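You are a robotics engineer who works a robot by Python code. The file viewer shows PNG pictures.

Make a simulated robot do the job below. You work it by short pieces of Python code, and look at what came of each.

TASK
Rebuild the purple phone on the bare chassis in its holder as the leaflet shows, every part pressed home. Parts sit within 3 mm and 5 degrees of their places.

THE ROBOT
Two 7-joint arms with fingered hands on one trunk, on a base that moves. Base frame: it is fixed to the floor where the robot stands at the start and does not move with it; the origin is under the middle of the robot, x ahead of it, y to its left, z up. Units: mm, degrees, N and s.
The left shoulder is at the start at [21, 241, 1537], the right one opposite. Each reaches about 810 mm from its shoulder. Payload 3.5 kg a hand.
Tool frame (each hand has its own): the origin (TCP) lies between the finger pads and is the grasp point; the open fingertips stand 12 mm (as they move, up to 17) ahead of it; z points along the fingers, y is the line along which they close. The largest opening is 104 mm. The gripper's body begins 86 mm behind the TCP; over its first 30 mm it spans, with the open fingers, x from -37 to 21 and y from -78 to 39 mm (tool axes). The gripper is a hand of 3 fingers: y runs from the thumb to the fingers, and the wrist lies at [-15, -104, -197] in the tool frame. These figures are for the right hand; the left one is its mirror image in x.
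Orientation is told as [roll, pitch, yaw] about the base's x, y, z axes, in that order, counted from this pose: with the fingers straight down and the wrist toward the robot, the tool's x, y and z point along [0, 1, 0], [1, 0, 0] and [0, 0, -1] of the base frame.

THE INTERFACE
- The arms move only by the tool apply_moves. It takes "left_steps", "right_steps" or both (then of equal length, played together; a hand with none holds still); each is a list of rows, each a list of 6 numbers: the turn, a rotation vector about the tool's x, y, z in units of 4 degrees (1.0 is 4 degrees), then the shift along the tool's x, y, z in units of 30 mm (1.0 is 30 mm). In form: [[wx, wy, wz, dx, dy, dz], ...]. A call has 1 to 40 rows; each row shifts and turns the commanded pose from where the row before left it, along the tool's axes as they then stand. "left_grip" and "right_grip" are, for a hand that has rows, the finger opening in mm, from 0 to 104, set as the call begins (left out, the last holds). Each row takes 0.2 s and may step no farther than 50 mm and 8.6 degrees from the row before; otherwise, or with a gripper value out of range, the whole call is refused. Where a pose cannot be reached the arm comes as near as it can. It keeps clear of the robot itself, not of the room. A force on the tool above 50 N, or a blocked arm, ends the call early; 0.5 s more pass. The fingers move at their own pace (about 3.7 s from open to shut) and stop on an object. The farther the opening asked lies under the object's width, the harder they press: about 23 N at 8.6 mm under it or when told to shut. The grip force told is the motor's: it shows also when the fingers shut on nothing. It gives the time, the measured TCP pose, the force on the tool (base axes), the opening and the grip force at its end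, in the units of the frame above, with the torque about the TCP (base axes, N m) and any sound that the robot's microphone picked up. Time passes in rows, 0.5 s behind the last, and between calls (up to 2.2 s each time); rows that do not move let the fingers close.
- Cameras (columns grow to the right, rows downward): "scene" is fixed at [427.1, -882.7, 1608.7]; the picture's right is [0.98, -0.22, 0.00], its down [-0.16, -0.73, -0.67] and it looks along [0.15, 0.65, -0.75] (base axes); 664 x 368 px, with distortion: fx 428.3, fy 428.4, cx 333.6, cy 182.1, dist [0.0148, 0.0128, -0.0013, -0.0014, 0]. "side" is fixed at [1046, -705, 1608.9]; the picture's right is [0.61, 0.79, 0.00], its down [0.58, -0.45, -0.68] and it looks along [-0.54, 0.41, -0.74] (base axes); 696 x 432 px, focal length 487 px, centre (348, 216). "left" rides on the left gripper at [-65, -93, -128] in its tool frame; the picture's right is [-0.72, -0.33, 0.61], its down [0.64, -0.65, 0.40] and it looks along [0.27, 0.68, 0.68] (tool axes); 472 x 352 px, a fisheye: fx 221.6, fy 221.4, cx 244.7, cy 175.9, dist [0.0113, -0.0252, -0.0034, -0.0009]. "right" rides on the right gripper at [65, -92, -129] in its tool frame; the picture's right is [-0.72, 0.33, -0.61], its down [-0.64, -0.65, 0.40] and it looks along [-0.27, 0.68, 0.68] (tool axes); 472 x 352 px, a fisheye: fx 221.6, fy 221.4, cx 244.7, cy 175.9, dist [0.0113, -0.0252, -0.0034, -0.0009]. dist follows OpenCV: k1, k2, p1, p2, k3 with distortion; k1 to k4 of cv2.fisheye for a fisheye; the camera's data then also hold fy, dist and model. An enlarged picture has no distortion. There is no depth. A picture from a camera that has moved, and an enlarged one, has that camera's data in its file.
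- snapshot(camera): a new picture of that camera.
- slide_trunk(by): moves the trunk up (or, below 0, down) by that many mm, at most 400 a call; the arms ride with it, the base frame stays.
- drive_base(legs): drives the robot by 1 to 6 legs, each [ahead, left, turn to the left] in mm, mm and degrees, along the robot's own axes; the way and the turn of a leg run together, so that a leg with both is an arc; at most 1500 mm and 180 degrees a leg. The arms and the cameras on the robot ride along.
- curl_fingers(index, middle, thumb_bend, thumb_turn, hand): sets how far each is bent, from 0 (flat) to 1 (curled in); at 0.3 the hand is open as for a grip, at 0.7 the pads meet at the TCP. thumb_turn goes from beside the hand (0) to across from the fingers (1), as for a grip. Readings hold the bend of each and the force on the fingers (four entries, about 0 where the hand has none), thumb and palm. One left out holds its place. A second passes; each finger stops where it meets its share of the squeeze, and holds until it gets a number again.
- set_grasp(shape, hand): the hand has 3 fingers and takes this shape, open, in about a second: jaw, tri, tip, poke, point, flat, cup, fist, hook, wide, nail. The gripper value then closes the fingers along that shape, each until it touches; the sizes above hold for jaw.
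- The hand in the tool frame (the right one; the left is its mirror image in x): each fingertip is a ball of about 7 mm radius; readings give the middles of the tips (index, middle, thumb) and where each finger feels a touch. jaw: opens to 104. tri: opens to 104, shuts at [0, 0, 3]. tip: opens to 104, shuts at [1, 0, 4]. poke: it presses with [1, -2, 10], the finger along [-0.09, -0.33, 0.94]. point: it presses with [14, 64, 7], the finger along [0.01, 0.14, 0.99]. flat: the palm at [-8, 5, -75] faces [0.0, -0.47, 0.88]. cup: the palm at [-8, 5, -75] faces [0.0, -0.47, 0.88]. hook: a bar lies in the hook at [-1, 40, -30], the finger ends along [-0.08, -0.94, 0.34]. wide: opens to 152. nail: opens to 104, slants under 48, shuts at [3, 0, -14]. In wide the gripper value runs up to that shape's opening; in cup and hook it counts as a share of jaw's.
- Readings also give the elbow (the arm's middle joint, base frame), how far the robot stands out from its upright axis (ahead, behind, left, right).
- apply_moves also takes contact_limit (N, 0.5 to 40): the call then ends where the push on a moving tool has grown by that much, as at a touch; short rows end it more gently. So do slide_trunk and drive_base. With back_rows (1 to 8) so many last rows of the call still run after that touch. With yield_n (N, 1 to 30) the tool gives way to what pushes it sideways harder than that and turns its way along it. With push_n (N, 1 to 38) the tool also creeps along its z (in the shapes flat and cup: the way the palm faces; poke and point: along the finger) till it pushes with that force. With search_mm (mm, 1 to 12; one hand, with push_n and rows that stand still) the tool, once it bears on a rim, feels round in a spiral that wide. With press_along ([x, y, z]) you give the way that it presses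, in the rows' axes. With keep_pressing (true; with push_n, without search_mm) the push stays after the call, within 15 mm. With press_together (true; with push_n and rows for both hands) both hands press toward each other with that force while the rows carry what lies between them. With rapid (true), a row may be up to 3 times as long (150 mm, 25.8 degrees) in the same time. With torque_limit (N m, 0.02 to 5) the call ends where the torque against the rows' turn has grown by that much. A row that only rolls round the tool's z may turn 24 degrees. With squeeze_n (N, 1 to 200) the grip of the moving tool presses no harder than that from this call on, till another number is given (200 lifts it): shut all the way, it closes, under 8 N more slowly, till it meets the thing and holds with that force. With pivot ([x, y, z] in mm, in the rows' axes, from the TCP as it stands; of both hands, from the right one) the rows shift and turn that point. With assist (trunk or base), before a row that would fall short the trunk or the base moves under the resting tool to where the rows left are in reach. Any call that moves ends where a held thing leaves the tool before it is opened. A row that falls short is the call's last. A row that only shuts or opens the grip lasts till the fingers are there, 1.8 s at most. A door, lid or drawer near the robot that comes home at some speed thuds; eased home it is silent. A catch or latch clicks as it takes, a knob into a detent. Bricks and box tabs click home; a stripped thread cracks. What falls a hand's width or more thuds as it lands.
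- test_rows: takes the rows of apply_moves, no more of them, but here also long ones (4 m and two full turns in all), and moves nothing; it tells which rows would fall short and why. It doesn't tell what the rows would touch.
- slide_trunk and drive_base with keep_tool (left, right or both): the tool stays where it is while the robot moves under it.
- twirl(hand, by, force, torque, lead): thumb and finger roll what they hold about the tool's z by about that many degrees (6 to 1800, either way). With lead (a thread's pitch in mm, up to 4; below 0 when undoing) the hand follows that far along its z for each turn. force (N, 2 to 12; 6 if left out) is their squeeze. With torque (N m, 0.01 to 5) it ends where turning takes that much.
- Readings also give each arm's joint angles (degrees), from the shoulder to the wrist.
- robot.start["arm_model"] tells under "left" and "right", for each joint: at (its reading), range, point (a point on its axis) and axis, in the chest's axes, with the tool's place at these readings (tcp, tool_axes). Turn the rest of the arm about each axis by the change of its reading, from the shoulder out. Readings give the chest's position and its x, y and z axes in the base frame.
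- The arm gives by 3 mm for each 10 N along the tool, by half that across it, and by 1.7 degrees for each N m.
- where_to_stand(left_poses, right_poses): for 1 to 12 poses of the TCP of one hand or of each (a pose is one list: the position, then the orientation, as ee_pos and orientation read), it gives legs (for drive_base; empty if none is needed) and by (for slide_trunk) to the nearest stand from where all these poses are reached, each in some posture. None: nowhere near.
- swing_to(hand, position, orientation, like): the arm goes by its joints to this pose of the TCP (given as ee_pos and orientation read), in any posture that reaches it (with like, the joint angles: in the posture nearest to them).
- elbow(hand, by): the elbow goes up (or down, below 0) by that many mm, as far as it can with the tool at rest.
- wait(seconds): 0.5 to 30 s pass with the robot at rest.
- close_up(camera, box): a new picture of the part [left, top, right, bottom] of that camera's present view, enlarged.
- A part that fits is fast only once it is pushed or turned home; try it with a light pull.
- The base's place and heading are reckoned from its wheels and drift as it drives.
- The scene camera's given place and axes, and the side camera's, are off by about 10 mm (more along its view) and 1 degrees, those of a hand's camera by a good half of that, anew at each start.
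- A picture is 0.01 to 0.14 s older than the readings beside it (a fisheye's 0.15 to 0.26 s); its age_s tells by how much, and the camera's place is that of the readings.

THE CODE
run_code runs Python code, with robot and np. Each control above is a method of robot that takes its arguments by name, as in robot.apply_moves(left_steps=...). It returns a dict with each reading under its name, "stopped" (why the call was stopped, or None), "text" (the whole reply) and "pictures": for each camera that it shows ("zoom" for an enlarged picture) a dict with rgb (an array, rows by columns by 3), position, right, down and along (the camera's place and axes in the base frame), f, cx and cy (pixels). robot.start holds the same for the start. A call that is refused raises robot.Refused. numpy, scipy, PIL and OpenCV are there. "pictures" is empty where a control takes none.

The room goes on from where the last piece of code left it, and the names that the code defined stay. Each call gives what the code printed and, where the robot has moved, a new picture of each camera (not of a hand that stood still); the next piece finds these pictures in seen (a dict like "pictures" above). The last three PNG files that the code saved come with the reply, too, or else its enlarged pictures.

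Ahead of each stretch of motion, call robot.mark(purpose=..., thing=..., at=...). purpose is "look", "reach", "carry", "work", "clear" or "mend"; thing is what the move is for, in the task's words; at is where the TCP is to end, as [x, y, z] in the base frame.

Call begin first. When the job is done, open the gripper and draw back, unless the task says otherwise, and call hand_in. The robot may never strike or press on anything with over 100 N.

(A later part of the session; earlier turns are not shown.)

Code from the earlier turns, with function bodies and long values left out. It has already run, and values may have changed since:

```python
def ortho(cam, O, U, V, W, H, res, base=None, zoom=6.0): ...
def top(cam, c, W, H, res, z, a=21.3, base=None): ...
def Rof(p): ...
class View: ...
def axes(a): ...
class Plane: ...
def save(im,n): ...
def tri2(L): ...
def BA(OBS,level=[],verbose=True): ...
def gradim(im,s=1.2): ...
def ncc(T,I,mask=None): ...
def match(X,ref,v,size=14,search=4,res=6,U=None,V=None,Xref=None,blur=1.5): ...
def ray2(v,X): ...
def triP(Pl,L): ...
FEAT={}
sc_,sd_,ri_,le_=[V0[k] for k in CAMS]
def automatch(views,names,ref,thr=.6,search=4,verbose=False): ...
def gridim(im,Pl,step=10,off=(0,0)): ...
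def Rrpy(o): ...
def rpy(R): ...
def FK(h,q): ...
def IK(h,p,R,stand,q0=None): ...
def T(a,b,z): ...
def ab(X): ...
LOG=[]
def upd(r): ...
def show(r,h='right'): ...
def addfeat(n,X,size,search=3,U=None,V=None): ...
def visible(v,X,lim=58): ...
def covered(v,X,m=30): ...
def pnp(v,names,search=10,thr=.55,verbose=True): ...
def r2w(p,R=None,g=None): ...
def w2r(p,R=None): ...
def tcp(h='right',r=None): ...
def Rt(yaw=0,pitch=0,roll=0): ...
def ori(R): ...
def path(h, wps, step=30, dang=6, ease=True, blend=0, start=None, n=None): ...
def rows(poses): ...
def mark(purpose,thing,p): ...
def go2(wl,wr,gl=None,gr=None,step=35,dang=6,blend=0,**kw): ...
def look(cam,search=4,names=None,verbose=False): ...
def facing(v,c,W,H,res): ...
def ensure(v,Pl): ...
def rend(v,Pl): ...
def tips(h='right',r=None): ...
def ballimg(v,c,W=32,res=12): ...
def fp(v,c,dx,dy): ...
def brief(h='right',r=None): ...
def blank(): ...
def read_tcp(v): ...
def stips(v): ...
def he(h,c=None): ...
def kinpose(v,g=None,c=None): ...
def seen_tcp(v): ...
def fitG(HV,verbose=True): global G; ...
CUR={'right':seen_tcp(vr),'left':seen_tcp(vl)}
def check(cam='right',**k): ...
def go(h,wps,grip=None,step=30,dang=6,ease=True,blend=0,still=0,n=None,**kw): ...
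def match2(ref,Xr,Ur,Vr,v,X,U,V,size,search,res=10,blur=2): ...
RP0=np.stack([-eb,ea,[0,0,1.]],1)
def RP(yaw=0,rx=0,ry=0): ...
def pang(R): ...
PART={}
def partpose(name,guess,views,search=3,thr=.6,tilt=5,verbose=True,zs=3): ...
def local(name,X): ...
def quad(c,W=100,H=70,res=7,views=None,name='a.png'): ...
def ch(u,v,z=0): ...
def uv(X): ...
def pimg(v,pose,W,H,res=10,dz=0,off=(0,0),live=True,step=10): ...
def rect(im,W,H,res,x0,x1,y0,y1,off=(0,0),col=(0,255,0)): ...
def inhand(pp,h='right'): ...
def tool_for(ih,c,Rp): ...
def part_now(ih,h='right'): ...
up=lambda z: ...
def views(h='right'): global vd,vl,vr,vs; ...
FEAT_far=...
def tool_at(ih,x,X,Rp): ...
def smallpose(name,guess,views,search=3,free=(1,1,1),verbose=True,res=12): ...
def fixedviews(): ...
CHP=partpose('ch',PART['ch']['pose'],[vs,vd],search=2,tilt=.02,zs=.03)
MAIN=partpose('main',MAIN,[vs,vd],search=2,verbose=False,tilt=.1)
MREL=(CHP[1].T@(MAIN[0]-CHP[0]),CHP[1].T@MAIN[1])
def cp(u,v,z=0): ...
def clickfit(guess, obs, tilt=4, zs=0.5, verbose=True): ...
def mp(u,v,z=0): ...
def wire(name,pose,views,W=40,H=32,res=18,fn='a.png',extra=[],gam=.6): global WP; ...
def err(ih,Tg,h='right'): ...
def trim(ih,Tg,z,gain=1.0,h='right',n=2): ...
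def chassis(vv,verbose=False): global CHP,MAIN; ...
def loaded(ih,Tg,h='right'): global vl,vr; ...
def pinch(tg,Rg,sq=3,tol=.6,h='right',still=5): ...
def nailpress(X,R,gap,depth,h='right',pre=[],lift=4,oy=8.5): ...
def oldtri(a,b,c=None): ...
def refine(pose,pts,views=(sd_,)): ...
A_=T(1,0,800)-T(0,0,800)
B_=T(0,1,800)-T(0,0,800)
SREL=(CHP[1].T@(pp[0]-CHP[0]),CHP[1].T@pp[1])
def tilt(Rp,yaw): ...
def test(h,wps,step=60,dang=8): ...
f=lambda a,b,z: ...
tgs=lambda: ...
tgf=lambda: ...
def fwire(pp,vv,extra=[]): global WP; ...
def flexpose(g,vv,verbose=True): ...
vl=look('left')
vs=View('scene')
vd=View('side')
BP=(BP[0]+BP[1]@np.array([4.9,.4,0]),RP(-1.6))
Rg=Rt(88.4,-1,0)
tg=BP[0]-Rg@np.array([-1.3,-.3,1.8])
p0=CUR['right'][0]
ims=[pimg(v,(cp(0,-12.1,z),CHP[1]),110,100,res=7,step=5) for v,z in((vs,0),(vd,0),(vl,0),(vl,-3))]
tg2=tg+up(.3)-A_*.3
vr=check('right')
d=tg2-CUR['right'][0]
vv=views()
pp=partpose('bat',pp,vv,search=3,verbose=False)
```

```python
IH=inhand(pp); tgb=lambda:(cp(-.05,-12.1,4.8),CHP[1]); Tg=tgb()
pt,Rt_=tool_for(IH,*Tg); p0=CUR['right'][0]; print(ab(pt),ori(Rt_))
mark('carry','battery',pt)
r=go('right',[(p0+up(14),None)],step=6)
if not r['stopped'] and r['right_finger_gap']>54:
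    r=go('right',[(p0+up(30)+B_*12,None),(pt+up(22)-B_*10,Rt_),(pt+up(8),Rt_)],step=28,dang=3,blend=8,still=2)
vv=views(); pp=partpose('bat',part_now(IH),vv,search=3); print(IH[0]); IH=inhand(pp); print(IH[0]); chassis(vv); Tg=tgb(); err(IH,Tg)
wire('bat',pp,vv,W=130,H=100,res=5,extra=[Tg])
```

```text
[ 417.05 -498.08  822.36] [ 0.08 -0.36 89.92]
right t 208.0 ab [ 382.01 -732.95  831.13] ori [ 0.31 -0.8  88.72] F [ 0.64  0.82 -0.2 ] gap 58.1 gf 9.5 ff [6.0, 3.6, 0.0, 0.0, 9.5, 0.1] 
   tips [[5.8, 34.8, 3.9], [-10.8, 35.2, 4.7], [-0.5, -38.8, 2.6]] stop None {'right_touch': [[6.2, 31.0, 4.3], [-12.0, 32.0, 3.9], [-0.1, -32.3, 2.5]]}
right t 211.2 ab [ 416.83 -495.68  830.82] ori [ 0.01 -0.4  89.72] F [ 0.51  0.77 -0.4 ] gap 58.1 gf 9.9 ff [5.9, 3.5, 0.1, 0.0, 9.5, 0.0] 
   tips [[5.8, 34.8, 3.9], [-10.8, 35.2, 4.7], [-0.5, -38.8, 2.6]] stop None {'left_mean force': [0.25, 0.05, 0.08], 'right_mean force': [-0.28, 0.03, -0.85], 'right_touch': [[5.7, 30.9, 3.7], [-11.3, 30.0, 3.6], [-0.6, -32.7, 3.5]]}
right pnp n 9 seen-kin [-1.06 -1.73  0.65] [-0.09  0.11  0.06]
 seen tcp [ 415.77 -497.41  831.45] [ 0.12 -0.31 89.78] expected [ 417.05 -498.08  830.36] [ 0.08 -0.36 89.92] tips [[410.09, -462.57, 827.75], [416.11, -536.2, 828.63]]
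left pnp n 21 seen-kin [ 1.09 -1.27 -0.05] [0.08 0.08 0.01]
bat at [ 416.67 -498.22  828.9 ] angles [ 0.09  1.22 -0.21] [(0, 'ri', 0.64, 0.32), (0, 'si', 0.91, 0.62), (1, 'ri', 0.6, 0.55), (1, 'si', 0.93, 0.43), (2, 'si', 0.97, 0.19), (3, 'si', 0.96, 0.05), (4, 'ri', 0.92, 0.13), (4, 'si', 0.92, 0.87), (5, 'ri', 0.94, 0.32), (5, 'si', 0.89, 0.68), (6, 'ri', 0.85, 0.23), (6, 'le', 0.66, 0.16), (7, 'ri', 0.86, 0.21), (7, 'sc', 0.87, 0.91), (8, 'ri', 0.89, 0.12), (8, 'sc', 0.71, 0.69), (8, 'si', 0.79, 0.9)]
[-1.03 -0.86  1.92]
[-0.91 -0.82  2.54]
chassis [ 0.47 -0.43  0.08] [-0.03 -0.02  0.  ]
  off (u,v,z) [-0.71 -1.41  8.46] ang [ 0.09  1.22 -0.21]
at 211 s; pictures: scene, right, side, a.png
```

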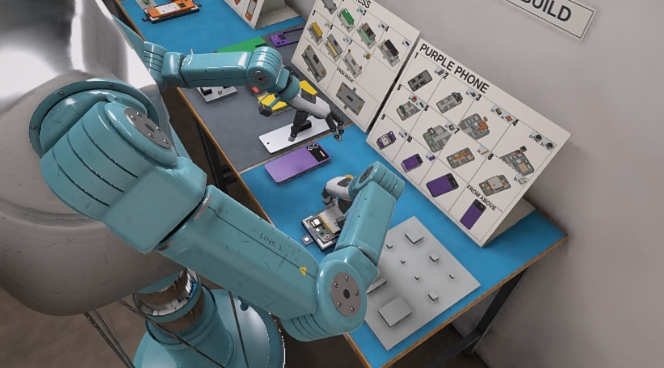

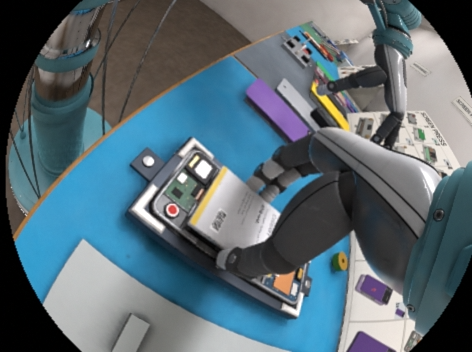

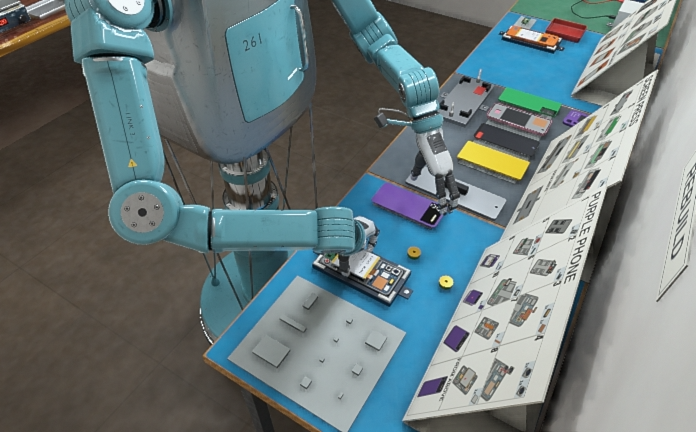

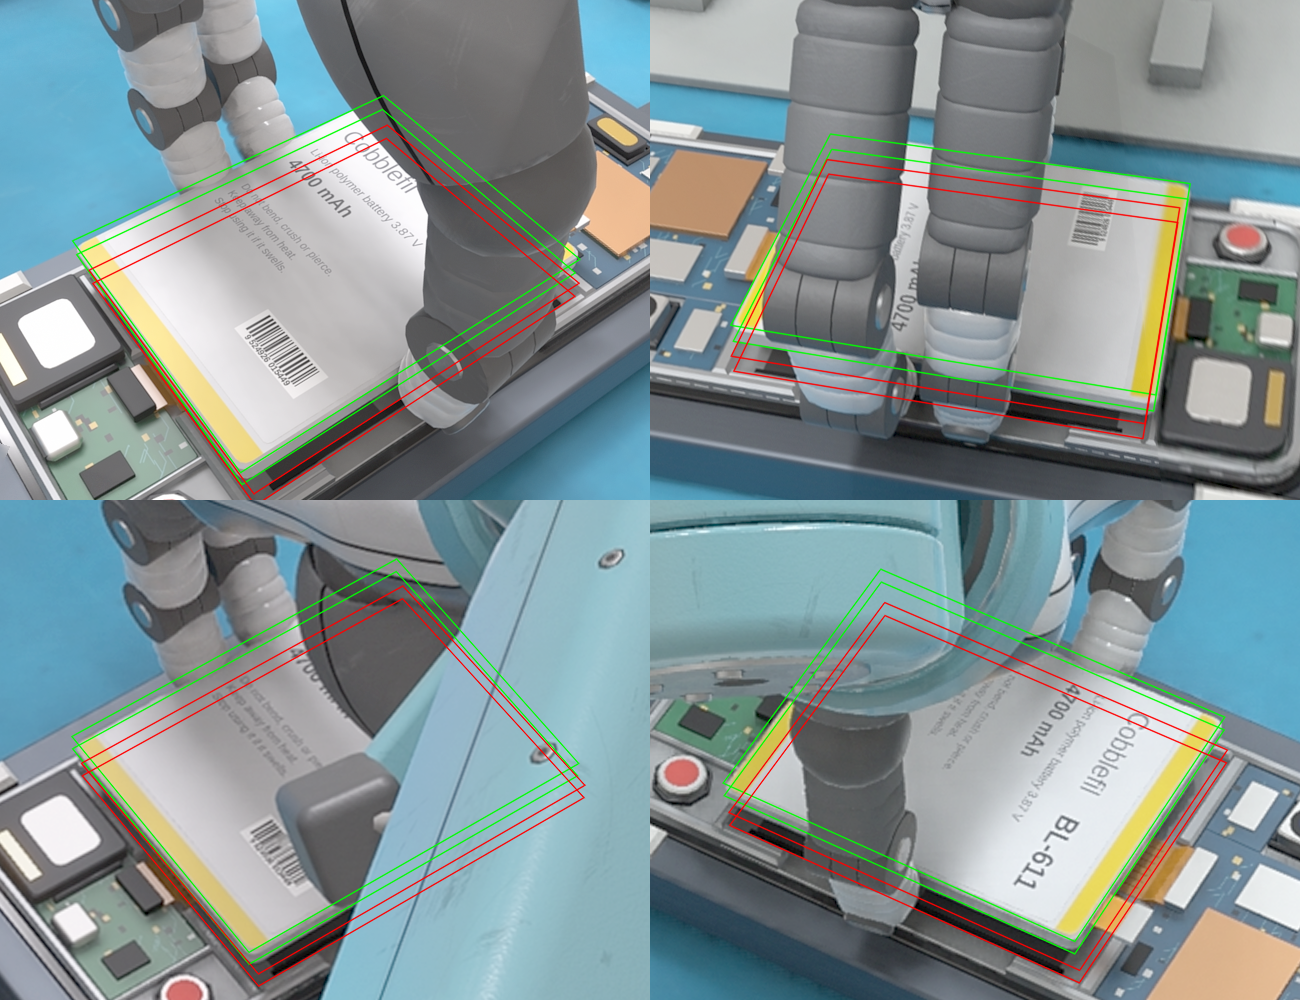

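```python
pp=partpose('bat',pp,vv[1:],search=2); print(RP0.T@(pp[0]-Tg[0]))
print({k:ab(FEAT[k][0]).round(0).tolist() for k in FEAT})
v=look('right',verbose=True); blank()
```

```text
bat at [ 416.79 -498.52  828.26] angles [ 1.1  -0.45 -0.1 ] [(0, 'si', 0.95, 0.05), (1, 'si', 0.96, 0.03), (2, 'si', 0.98, 0.02), (3, 'si', 0.98, 0.02), (4, 'si', 0.94, 0.05), (5, 'si', 0.92, 0.03), (6, 'le', 0.88, 0.29), (6, 'sc', 0.69, 0.08), (7, 'sc', 0.91, 0.04), (8, 'sc', 0.73, 0.03), (8, 'si', 0.83, 0.11)]
[-0.4  -1.28  7.83]
{'hole1': [607.0, -180.0, 807.0], 'hole2': [399.0, -174.0, 807.0], 'lens1': [500.0, -258.0, 812.0], 'lens2': [482.0, -258.0, 812.0], 'flash': [499.0, -303.0, 812.0], 'nut2': [593.0, -440.0, 814.0], 'nut1': [505.0, -405.0, 814.0], 'L-1_-1': [715.0, -326.0, 951.0], 'L-1_0': [672.0, -330.0, 877.0], 'L0_-1': [718.0, -426.0, 951.0], 'L0_0': [676.0, -430.0, 877.0], 'L1_-1': [722.0, -526.0, 952.0], 'L1_0': [679.0, -529.0, 877.0], 'L2_-1': [725.0, -625.0, 952.0], 'L2_0': [682.0, -628.0, 877.0], 'Lfa': [684.0, -690.0, 878.0], 'mTL': [575.0, -579.0, 802.0], 'mBL': [326.0, -579.0, 802.0], 'mBR': [326.0, -794.0, 802.0], 'd1': [359.0, -567.0, 798.0], 'd2': [302.0, -734.0, 798.0], 'La': [652.0, -372.0, 839.0], 'Lb': [657.0, -471.0, 843.0], 'Lc': [670.0, -570.0, 860.0], 'Ld': [650.0, -557.0, 827.0], 'Le': [640.0, -425.0, 816.0], 'Lf': [644.0, -525.0, 817.0], 'Lg': [647.0, -624.0, 817.0], 'Lh': [678.0, -505.0, 877.0], 'Li': [675.0, -405.0, 877.0], 'mTR': [574.0, -794.0, 802.0]}
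right 9 / 20 {'hole2': 0.39, 'nut2': 0.09, 'L1_0': 0.25, 'mBL': 0.07, 'd1': 0.07, 'Lb': 0.2, 'Le': 0.04, 'Lf': 0.42, 'Lh': 0.05} 
  corr [ 0.68 -0.26 -0.58] [ 0.73 -5.42  1.25]
right pnp n 9 seen-kin [-1.05 -1.73  0.67] [-0.09  0.11  0.06]
at 211 s; pictures: a.png
```

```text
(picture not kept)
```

```python
H0=(T(431,-498.5,815),RP(0))
ims=[pimg(v,H0,120,250,res=5,step=10,live=False) for v in (sc_,sd_)]
save(np.hstack(ims),'a.png')
```

```text
at 211 s; pictures: a.png
```

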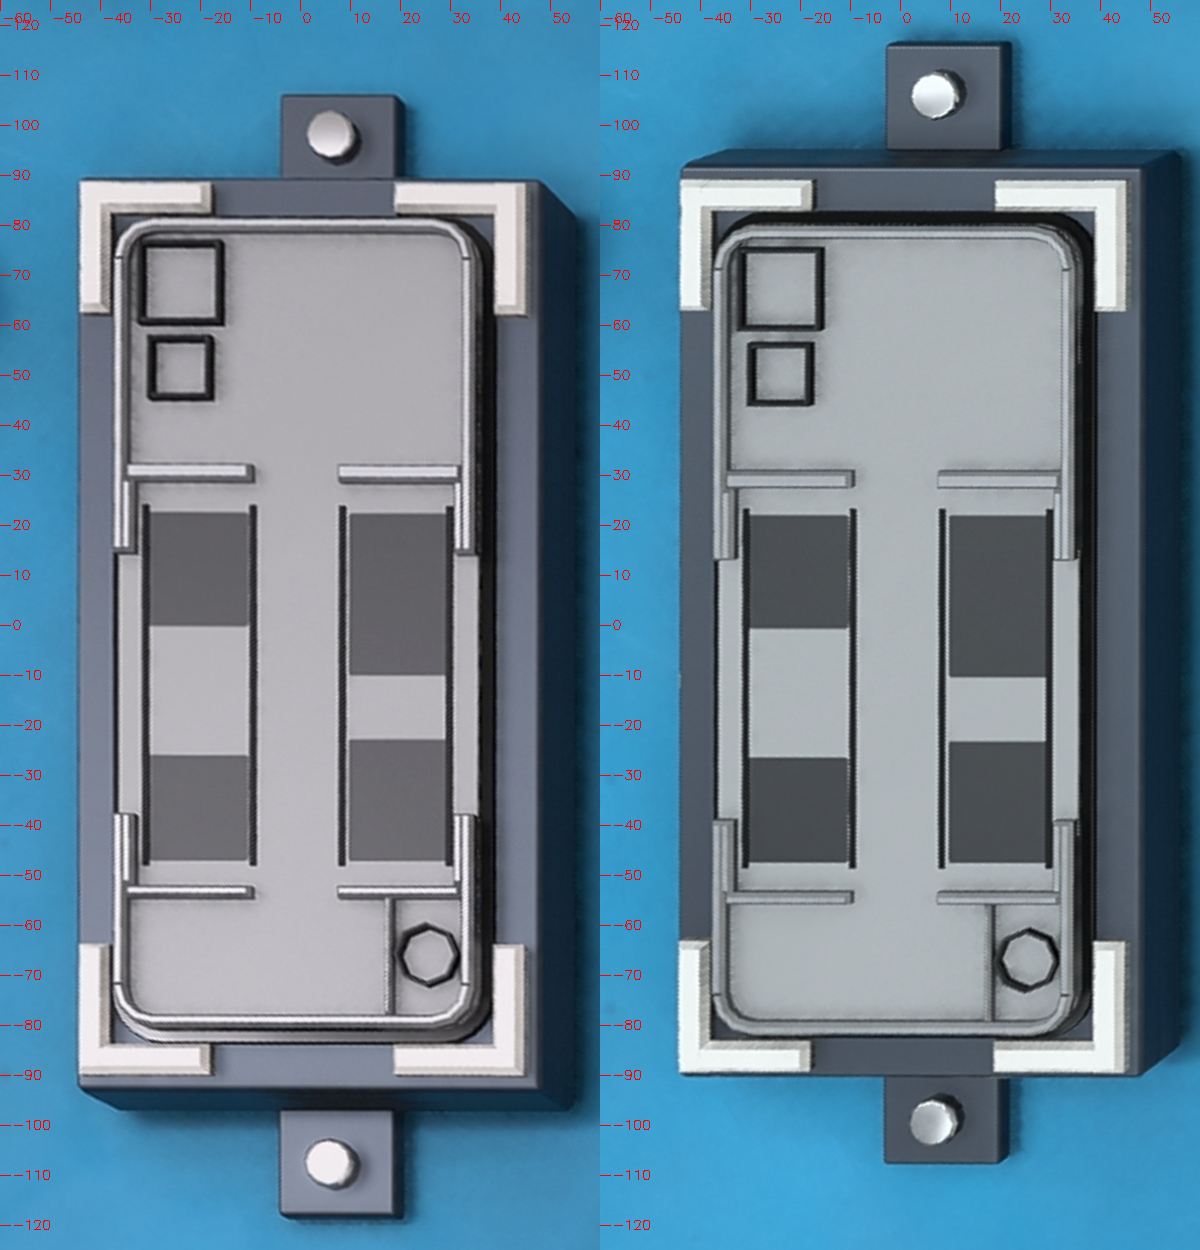

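```python
g=(pp[0],RP(-.1))
a_=partpose('bat',g,vv[:1],search=2); print(RP0.T@(a_[0]-Tg[0]), inhand(a_)[0])
b_=partpose('bat',g,vv[2:],search=2,tilt=.05); print(RP0.T@(b_[0]-Tg[0]))
ims=[pimg(v,b_,70,90,res=8,step=5) for v in vv]
for im in ims: rect(im,70,90,8,-30.9,30.9,-39.3,39.3)
save(np.vstack([np.hstack(ims[:2]),np.hstack(ims[2:])]),'a.png')
```

```text
bat at [ 416.59 -498.31  829.46] angles [ 1.25 -0.38 -0.06] [(0, 'ri', 0.7, 0.01), (1, 'ri', 0.63, 0.02), (4, 'ri', 0.98, 0.01), (5, 'ri', 0.98, 0.01), (6, 'ri', 0.96, 0.0), (7, 'ri', 0.94, 0.01), (8, 'ri', 0.95, 0.01)]
[-0.62 -1.49  9.02] [-0.83 -0.9   1.98]
bat at [ 416.74 -498.45  828.19] angles [ 0.04 -0.01  0.14] [(0, 'si', 0.95, 0.13), (1, 'si', 0.97, 0.17), (2, 'si', 0.98, 0.25), (3, 'si', 0.97, 0.32), (4, 'si', 0.93, 0.12), (5, 'si', 0.92, 0.02), (6, 'sc', 0.69, 0.21), (7, 'sc', 0.9, 0.13), (8, 'sc', 0.72, 0.07), (8, 'si', 0.82, 0.22)]
[-0.48 -1.33  7.76]
at 211 s; pictures: a.png
```

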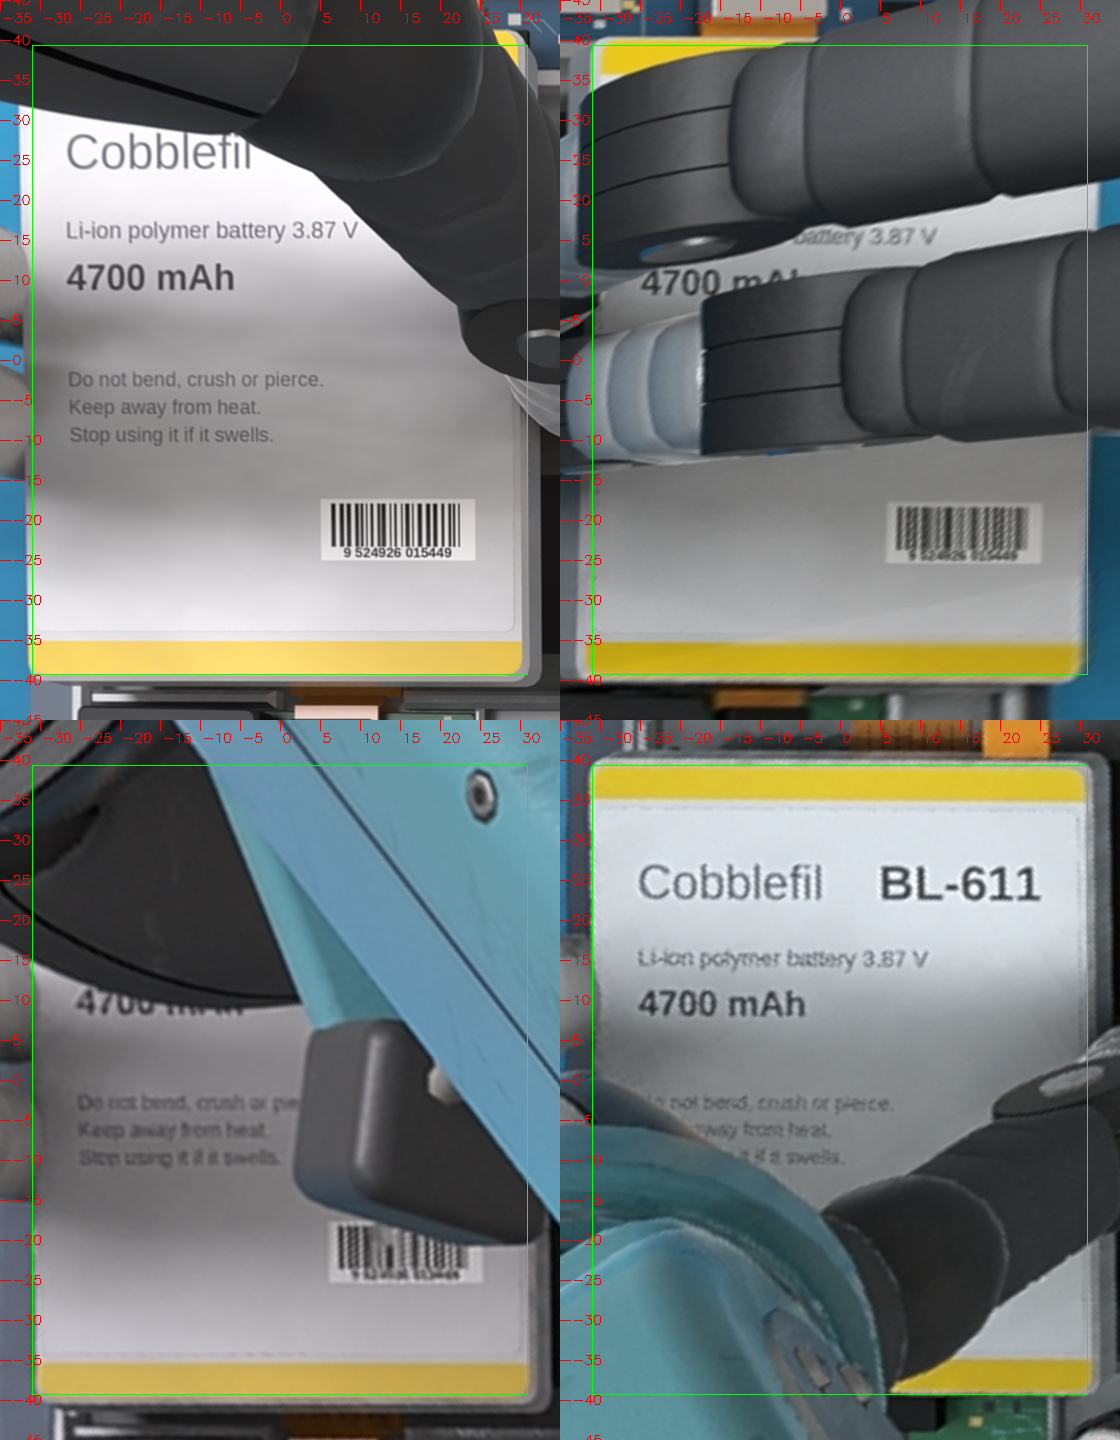

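```python
IH=inhand(pp); pt,Rt_=tool_for(IH,Tg[0]+up(3.5),Tg[1])
r=go('right',[(pt,Rt_)],n=3,still=2)
vl=look('left'); vs=View('scene'); vd=View('side'); pp=partpose('bat',part_now(IH),[vl,vs,vd],search=2); print(RP0.T@(pp[0]-Tg[0])); blank()
```

```text
right t 212.3 ab [ 417.19 -497.85  827.62] ori [ 1.01 -0.9  90.02] F [-0.82  0.1   3.  ] gap 58.1 gf 10.1 ff [5.8, 7.7, 0.0, 0.1, 10.1, 0.1] 
   tips [[5.8, 34.8, 3.9], [-10.4, 36.1, 3.6], [-0.5, -38.8, 2.6]] stop None {'left_mean force': [-0.31, 0.07, 0.06], 'right_mean force': [-1.23, -0.66, 3.14], 'right_touch': [[6.3, 31.0, 4.0], [-12.4, 32.0, 7.1], [0.1, -33.2, 3.0]]}
left pnp n 21 seen-kin [ 1.07 -1.19  0.04] [-0.    0.11  0.01]
bat at [ 418.54 -498.77  825.27] angles [ 1.32  0.19 -0.09] [(0, 'si', 0.96, 0.06), (1, 'si', 0.96, 0.03), (2, 'si', 0.98, 0.02), (3, 'si', 0.98, 0.01), (4, 'sc', 0.7, 0.02), (4, 'si', 0.94, 0.06), (5, 'si', 0.93, 0.03), (6, 'le', 0.88, 0.22), (6, 'sc', 0.81, 0.1), (7, 'sc', 0.86, 0.02), (8, 'sc', 0.87, 0.03), (8, 'si', 0.65, 0.07)]
[-0.16  0.47  4.84]
at 212 s; pictures: scene, side, a.png
```

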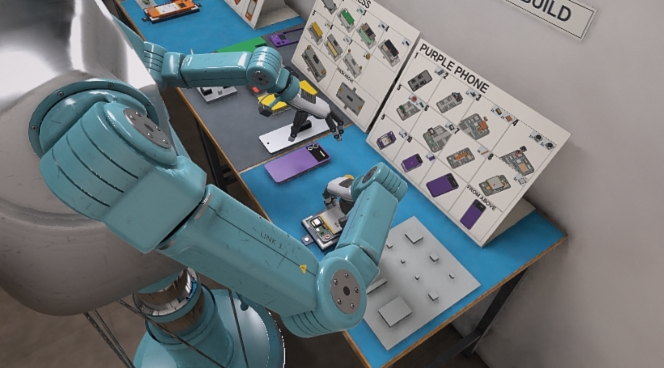

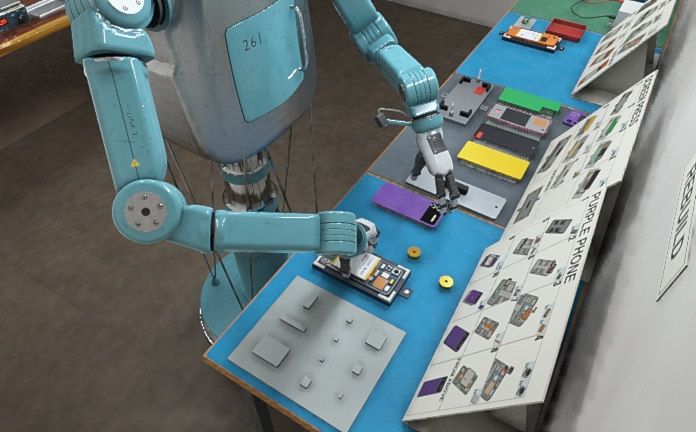

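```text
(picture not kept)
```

```python
pv=pp[0]+pp[1]@np.array([-35,11,-8]); dR=RP(0,1.9,.7)@RP(0).T
p0,R0_=CUR['right']; p1=pv+dR@(p0-pv); c1=pv+dR@(pp[0]-pv); e=RP0.T@(c1-Tg[0]); print(e)
p1=p1-RP0@np.array([e[0],e[1]+.2,0])+up(.7)
r=go('right',[(p1,dR@R0_)],n=2,still=2)
vl=look('left'); vs=View('scene'); vd=View('side'); chassis([vl,vs,vd]); Tg=tgb(); pp=partpose('bat',(Tg[0]+up(4),dR@pp[1]),[vl,vs,vd],search=2,verbose=False); print(RP0.T@(pp[0]-Tg[0]),pang(pp[1])); blank()
```

```text
[-0.08  0.22  4.03]
right t 213.5 ab [ 417.18 -498.16  826.42] ori [-0.59 -1.3  89.92] F [-0.04  0.45  2.  ] gap 57.6 gf 9.7 ff [6.8, 3.1, 0.0, 0.0, 11.8, 0.0] 
   tips [[5.8, 34.8, 3.9], [-10.9, 35.9, 4.5], [1.3, -38.2, 3.0]] stop None {'left_mean force': [-0.06, 0.39, 0.16], 'right_mean force': [0.25, 0.36, 2.6], 'right_touch': [[5.8, 31.5, 4.7], [-11.9, 31.7, 6.5], [1.3, -32.7, 5.6]]}
left pnp n 21 seen-kin [ 1.23 -1.29 -0.08] [0.07 0.08 0.01]
chassis [ 0.47 -0.43  0.08] [-0.03 -0.02  0.  ]
[ 0.23 -0.52  4.16] [ 0.61  0.79 -1.02]
at 213 s; pictures: scene, side, a.png
```

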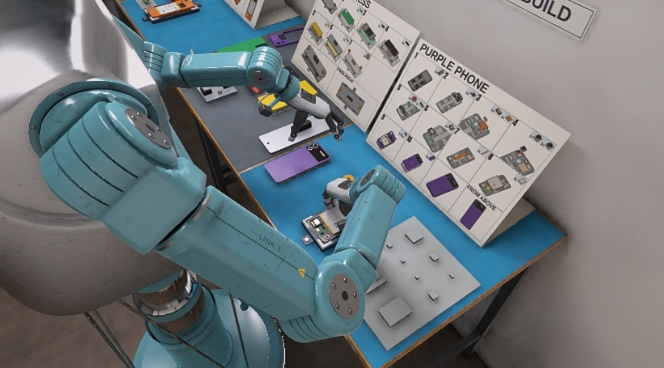

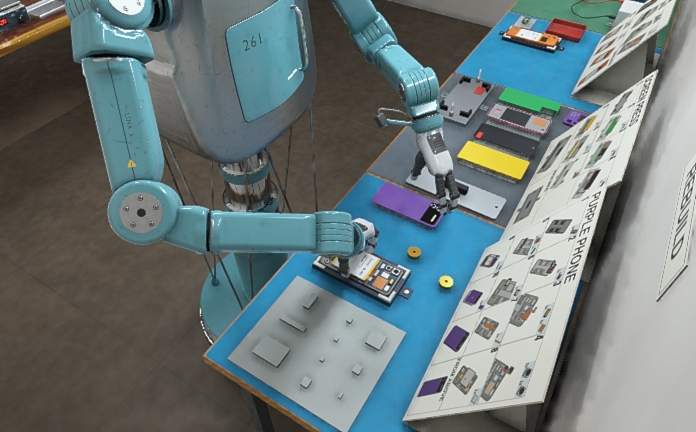

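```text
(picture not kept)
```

```python
p0,R0_=CUR['right']
r=go('right',[(p0+up(.9)+A_*.3,RP(.5)@RP(0).T@R0_)],n=1,still=2)
vl=look('left'); vs=View('scene'); vd=View('side'); chassis([vl,vs,vd]); Tg=tgb(); pp=partpose('bat',pp,[vl,vs,vd],search=2,verbose=True); print(RP0.T@(pp[0]-Tg[0]),pang(pp[1])); blank()
```

```text
right t 214.1 ab [ 417.26 -498.51  826.82] ori [-0.39 -1.1  90.52] F [-1.02  1.79  1.4 ] gap 57.5 gf 9.6 ff [6.8, 3.7, 0.1, 0.0, 10.0, 0.1] 
   tips [[5.8, 34.8, 3.9], [-10.9, 35.9, 4.5], [1.3, -38.2, 3.0]] stop None {'left_mean force': [-0.44, -0.66, 0.06], 'right_mean force': [-0.32, 0.4, 0.86], 'right_touch': [[6.0, 30.8, 4.1], [-11.4, 32.5, 6.7], [0.2, -33.0, 3.3]]}
left pnp n 21 seen-kin [ 1.17 -1.33 -0.03] [0.08 0.07 0.01]
chassis [ 0.47 -0.43  0.08] [-0.03 -0.02  0.  ]
bat at [ 417.87 -499.33  824.44] angles [-1.36  0.45 -0.39] [(0, 'si', 0.97, 0.03), (1, 'si', 0.97, 0.02), (2, 'si', 0.99, 0.02), (3, 'si', 0.98, 0.02), (4, 'si', 0.95, 0.05), (5, 'si', 0.94, 0.02), (6, 'le', 0.79, 0.28), (6, 'sc', 0.7, 0.05), (7, 'sc', 0.85, 0.02), (8, 'sc', 0.86, 0.01), (8, 'si', 0.76, 0.04)]
[ 0.4  -0.2   4.01] [-1.36  0.45 -0.39]
at 214 s; pictures: scene, side, a.png
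```

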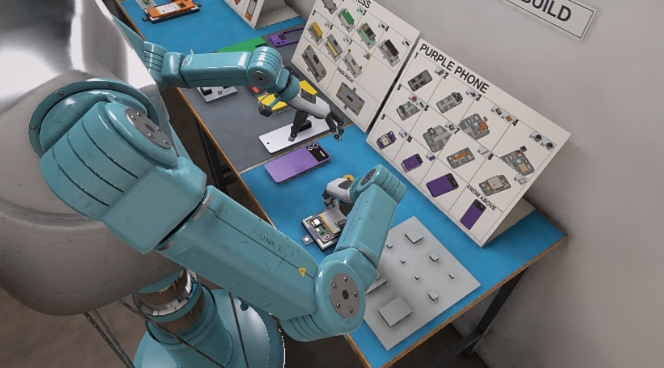

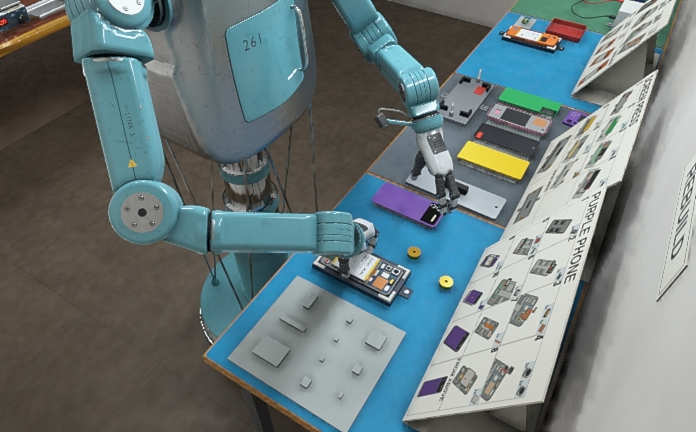

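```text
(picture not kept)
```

```python
r=go('right',[(CUR['right'][0]+B_*.25,None)],n=1,grip=68,still=3)
vr=look('right'); vl=look('left'); vs=View('scene'); vd=View('side'); chassis([vl,vs,vd]); Tg=tgb(); pp=partpose('bat',(Tg[0]+up(1.5),Tg[1]),[vl,vs,vd],search=3,verbose=True); print(RP0.T@(pp[0]-Tg[0]),pang(pp[1]))
quad(Tg[0],130,100,5.5)
```

```text
right t 215.8 ab [ 417.58 -498.52  826.82] ori [-0.39 -1.3  90.52] F [-0.07 -0.72 -0.2 ] gap 69.0 gf 0.0 ff [0.0, 0.0, 0.1, 0.0, 0.0, 0.0] 
   tips [[6.1, 40.9, 3.4], [-11.4, 41.1, 4.1], [0.0, -41.6, 3.1]] stop None {'left_mean force': [0.15, -0.24, 0.37], 'right_mean force': [0.0, 0.19, -0.01]}
right pnp n 9 seen-kin [-0.25 -0.21  0.57] [-0.03  0.01 -0.09]
left pnp n 21 seen-kin [ 1.19 -1.27 -0.05] [0.08 0.08 0.  ]
chassis [ 0.47 -0.43  0.08] [-0.03 -0.02  0.  ]
bat at [ 418.72 -499.23  821.6 ] angles [-0.14 -0.06  0.29] [(0, 'si', 0.96, 0.04), (1, 'si', 0.97, 0.03), (2, 'si', 0.99, 0.02), (3, 'si', 0.98, 0.02), (4, 'si', 0.95, 0.05), (5, 'si', 0.94, 0.02), (6, 'le', 0.78, 0.17), (6, 'sc', 0.71, 0.08), (7, 'sc', 0.85, 0.02), (8, 'sc', 0.88, 0.01), (8, 'si', 0.82, 0.04)]
[0.3  0.65 1.16] [-0.14 -0.06  0.29]
at 216 s; pictures: scene, right, side, a.png
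```

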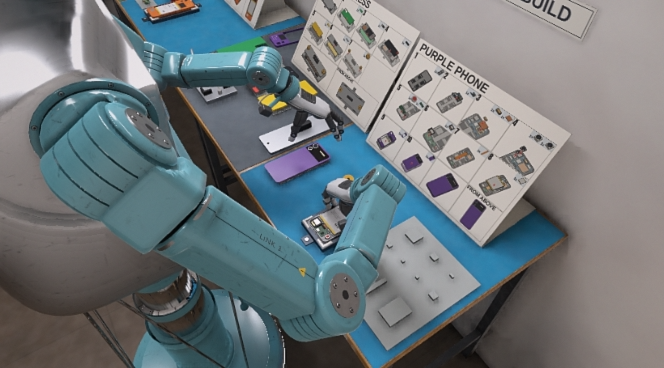

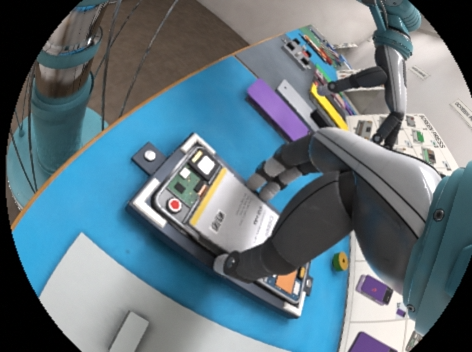

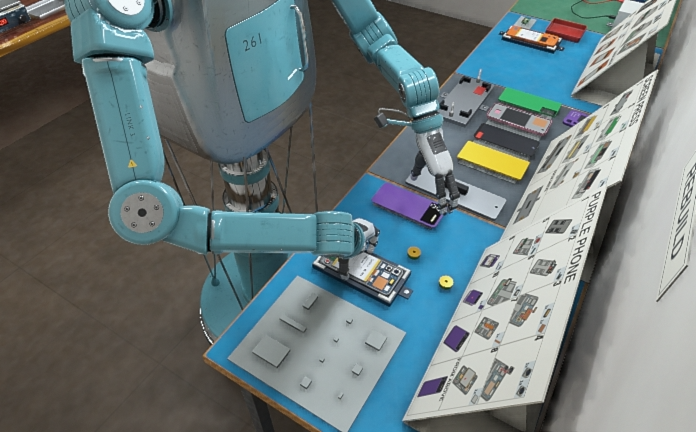

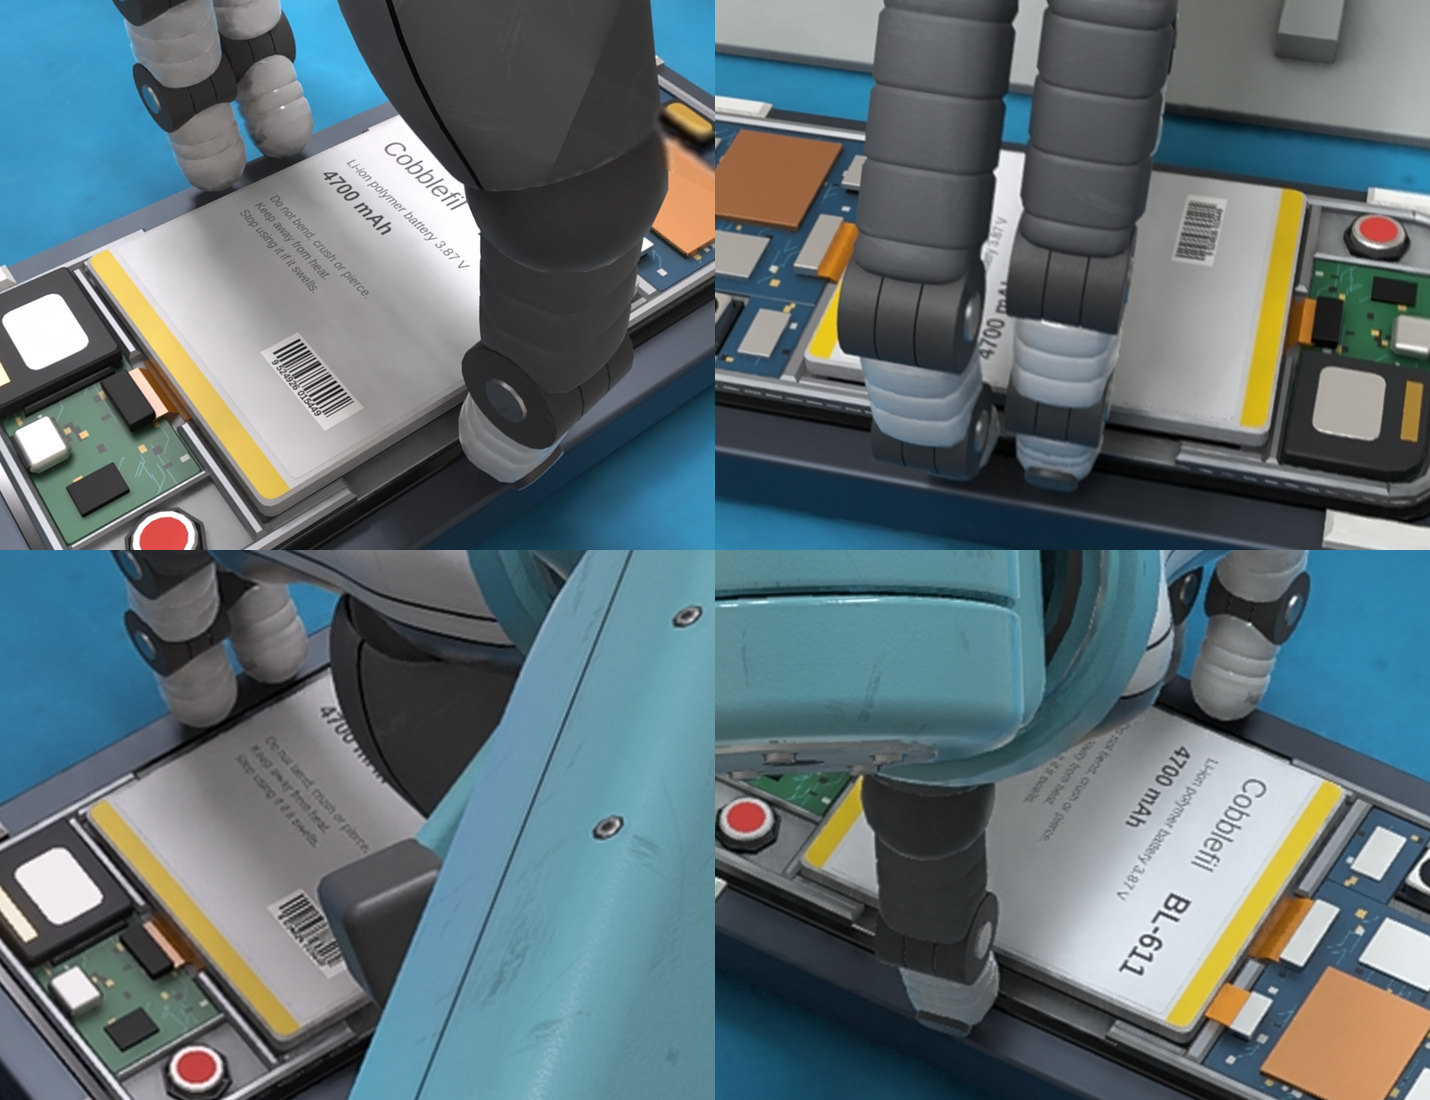

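```python
CUR['right']=(tcp('right')[0],CUR['right'][1]); p0=CUR['right'][0]; Rg=Rt(90,-.8,0)
pt=pp[0]-Rg@np.array([-1.3,0,12.6])
mark('work','battery',pt)
r=go('right',[(pt+up(4.5),Rg)],n=2)
r=go('right',[(pt+up(1.5),Rg)],n=4,grip=34)
r=go('right',[(pt-up(4.5),Rg)],n=4,still=1)
for q in LOG[-2:]: print(q.get('heard'))
def chassis2(vv,verbose=False):
    global CHP,MAIN
    m=partpose('main',MAIN,vv,search=2,tilt=.02,zs=.03,verbose=verbose,thr=.75); s=partpose('sub',(CHP[0]+CHP[1]@SREL[0],CHP[1]@SREL[1]),vv,search=2,tilt=.02,zs=.03,verbose=verbose,thr=.8)
    R=m[1]@MREL[1].T; CHP=(m[0]-R@MREL[0],R); MAIN=m; print('chassis',uv(CHP[0]),pang(CHP[1]),'sub err',RP0.T@(s[0]-CHP[0]-CHP[1]@SREL[0]))
vr=look('right'); vl=look('left'); vs=View('scene'); vd=View('side'); chassis2([vl,vs,vd]); Tg=tgb(); pp=partpose('bat',(Tg[0]+up(.5),Tg[1]),[vl,vs,vd],search=3,verbose=True); print(RP0.T@(pp[0]-Tg[0]),pang(pp[1])); blank()
```

```text
right t 216.6 ab [ 417.21 -499.78  839.02] ori [-0.29 -0.7  89.92] F [-0.05 -0.41  0.  ] gap 69.0 gf 0.0 ff [0.0, 0.0, 0.0, 0.0, 0.0, 0.1] 
   tips [[6.1, 40.9, 3.4], [-11.4, 41.1, 4.1], [0.0, -41.6, 3.1]] stop None {}
right t 218.5 ab [ 416.87 -499.54  837.02] ori [-0.19 -0.8  89.92] F [ 0.5  -0.09  0.2 ] gap 32.5 gf 0.1 ff [0.0, 0.0, 0.1, 0.0, 0.0, 0.0] 
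   tips [[6.1, 24.1, 3.5], [-11.6, 23.4, 3.8], [0.5, -24.6, 2.9]] stop None {}
right t 220.0 ab [ 418.37 -499.25  833.82] ori [-0.29 -0.6  89.82] F [-0.44 -3.05  8.4 ] gap 33.4 gf 5.4 ff [0.1, 0.0, 0.0, 0.0, 8.1, 0.1] 
   tips [[6.0, 22.5, 3.3], [-10.8, 22.3, 4.1], [0.7, -24.0, 1.6]] stop None {'right_touch': [None, None, [3.7, -27.3, 12.6]], 'heard': 'snap'}
None
snap
right pnp n 11 seen-kin [-0.45 -0.01 -0.49] [0.2  0.09 0.03]
left pnp n 22 seen-kin [ 1.19 -1.19 -0.06] [-0.01  0.13  0.01]
chassis [0.21 0.33 0.06] [-0.03 -0.02 -0.  ] sub err [-0.07 -0.03  0.02]
bat at [ 418.83 -498.58  820.31] angles [-0.16  0.13  0.03] [(0, 'si', 0.97, 0.02), (1, 'si', 0.97, 0.01), (2, 'si', 0.99, 0.0), (3, 'si', 0.98, 0.02), (5, 'sc', 0.63, 0.04), (5, 'si', 0.93, 0.01), (6, 'sc', 0.8, 0.02), (8, 'sc', 0.67, 0.02), (8, 'si', 0.75, 0.03)]
[-0.09 -0.01 -0.1 ] [-0.16  0.13  0.03]
at 220 s; pictures: scene, right, side, a.png
```

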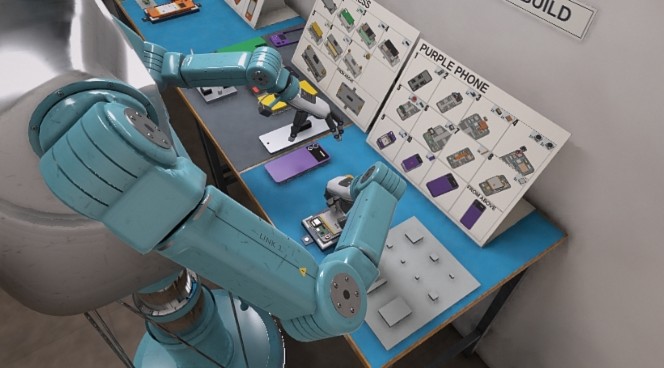

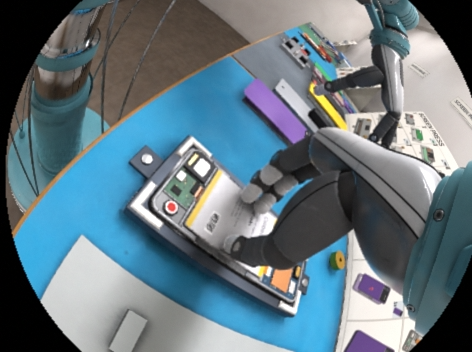

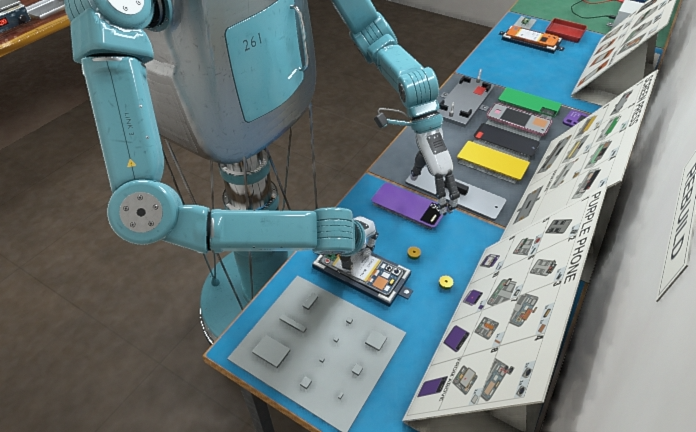

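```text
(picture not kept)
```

```python
BREL=(CHP[1].T@(pp[0]-CHP[0]),CHP[1].T@pp[1])
cm=T(735,270,806)
quad(cm,260,200,2.8,views=[vs,vd],name='a.png')
save(np.hstack([pimg(v,(cm,RP(0)),260,300,res=3,step=20) for v in (vs,vd)]),'b.png')
print({k:ab(FEAT_far[k][0]).round(1).tolist() for k in FEAT_far})
```

```text
{'red': [481.8, 65.7, 812.1], 'dot': [616.3, 74.0, 812.1], 'or': [582.4, 170.2, 816.7], 'dot2': [615.3, 158.3, 816.8], 'mfL': [677.0, 301.2, 806.3], 'pk': [498.2, 145.5, 816.8]}
at 220 s; pictures: a.png, b.png
```

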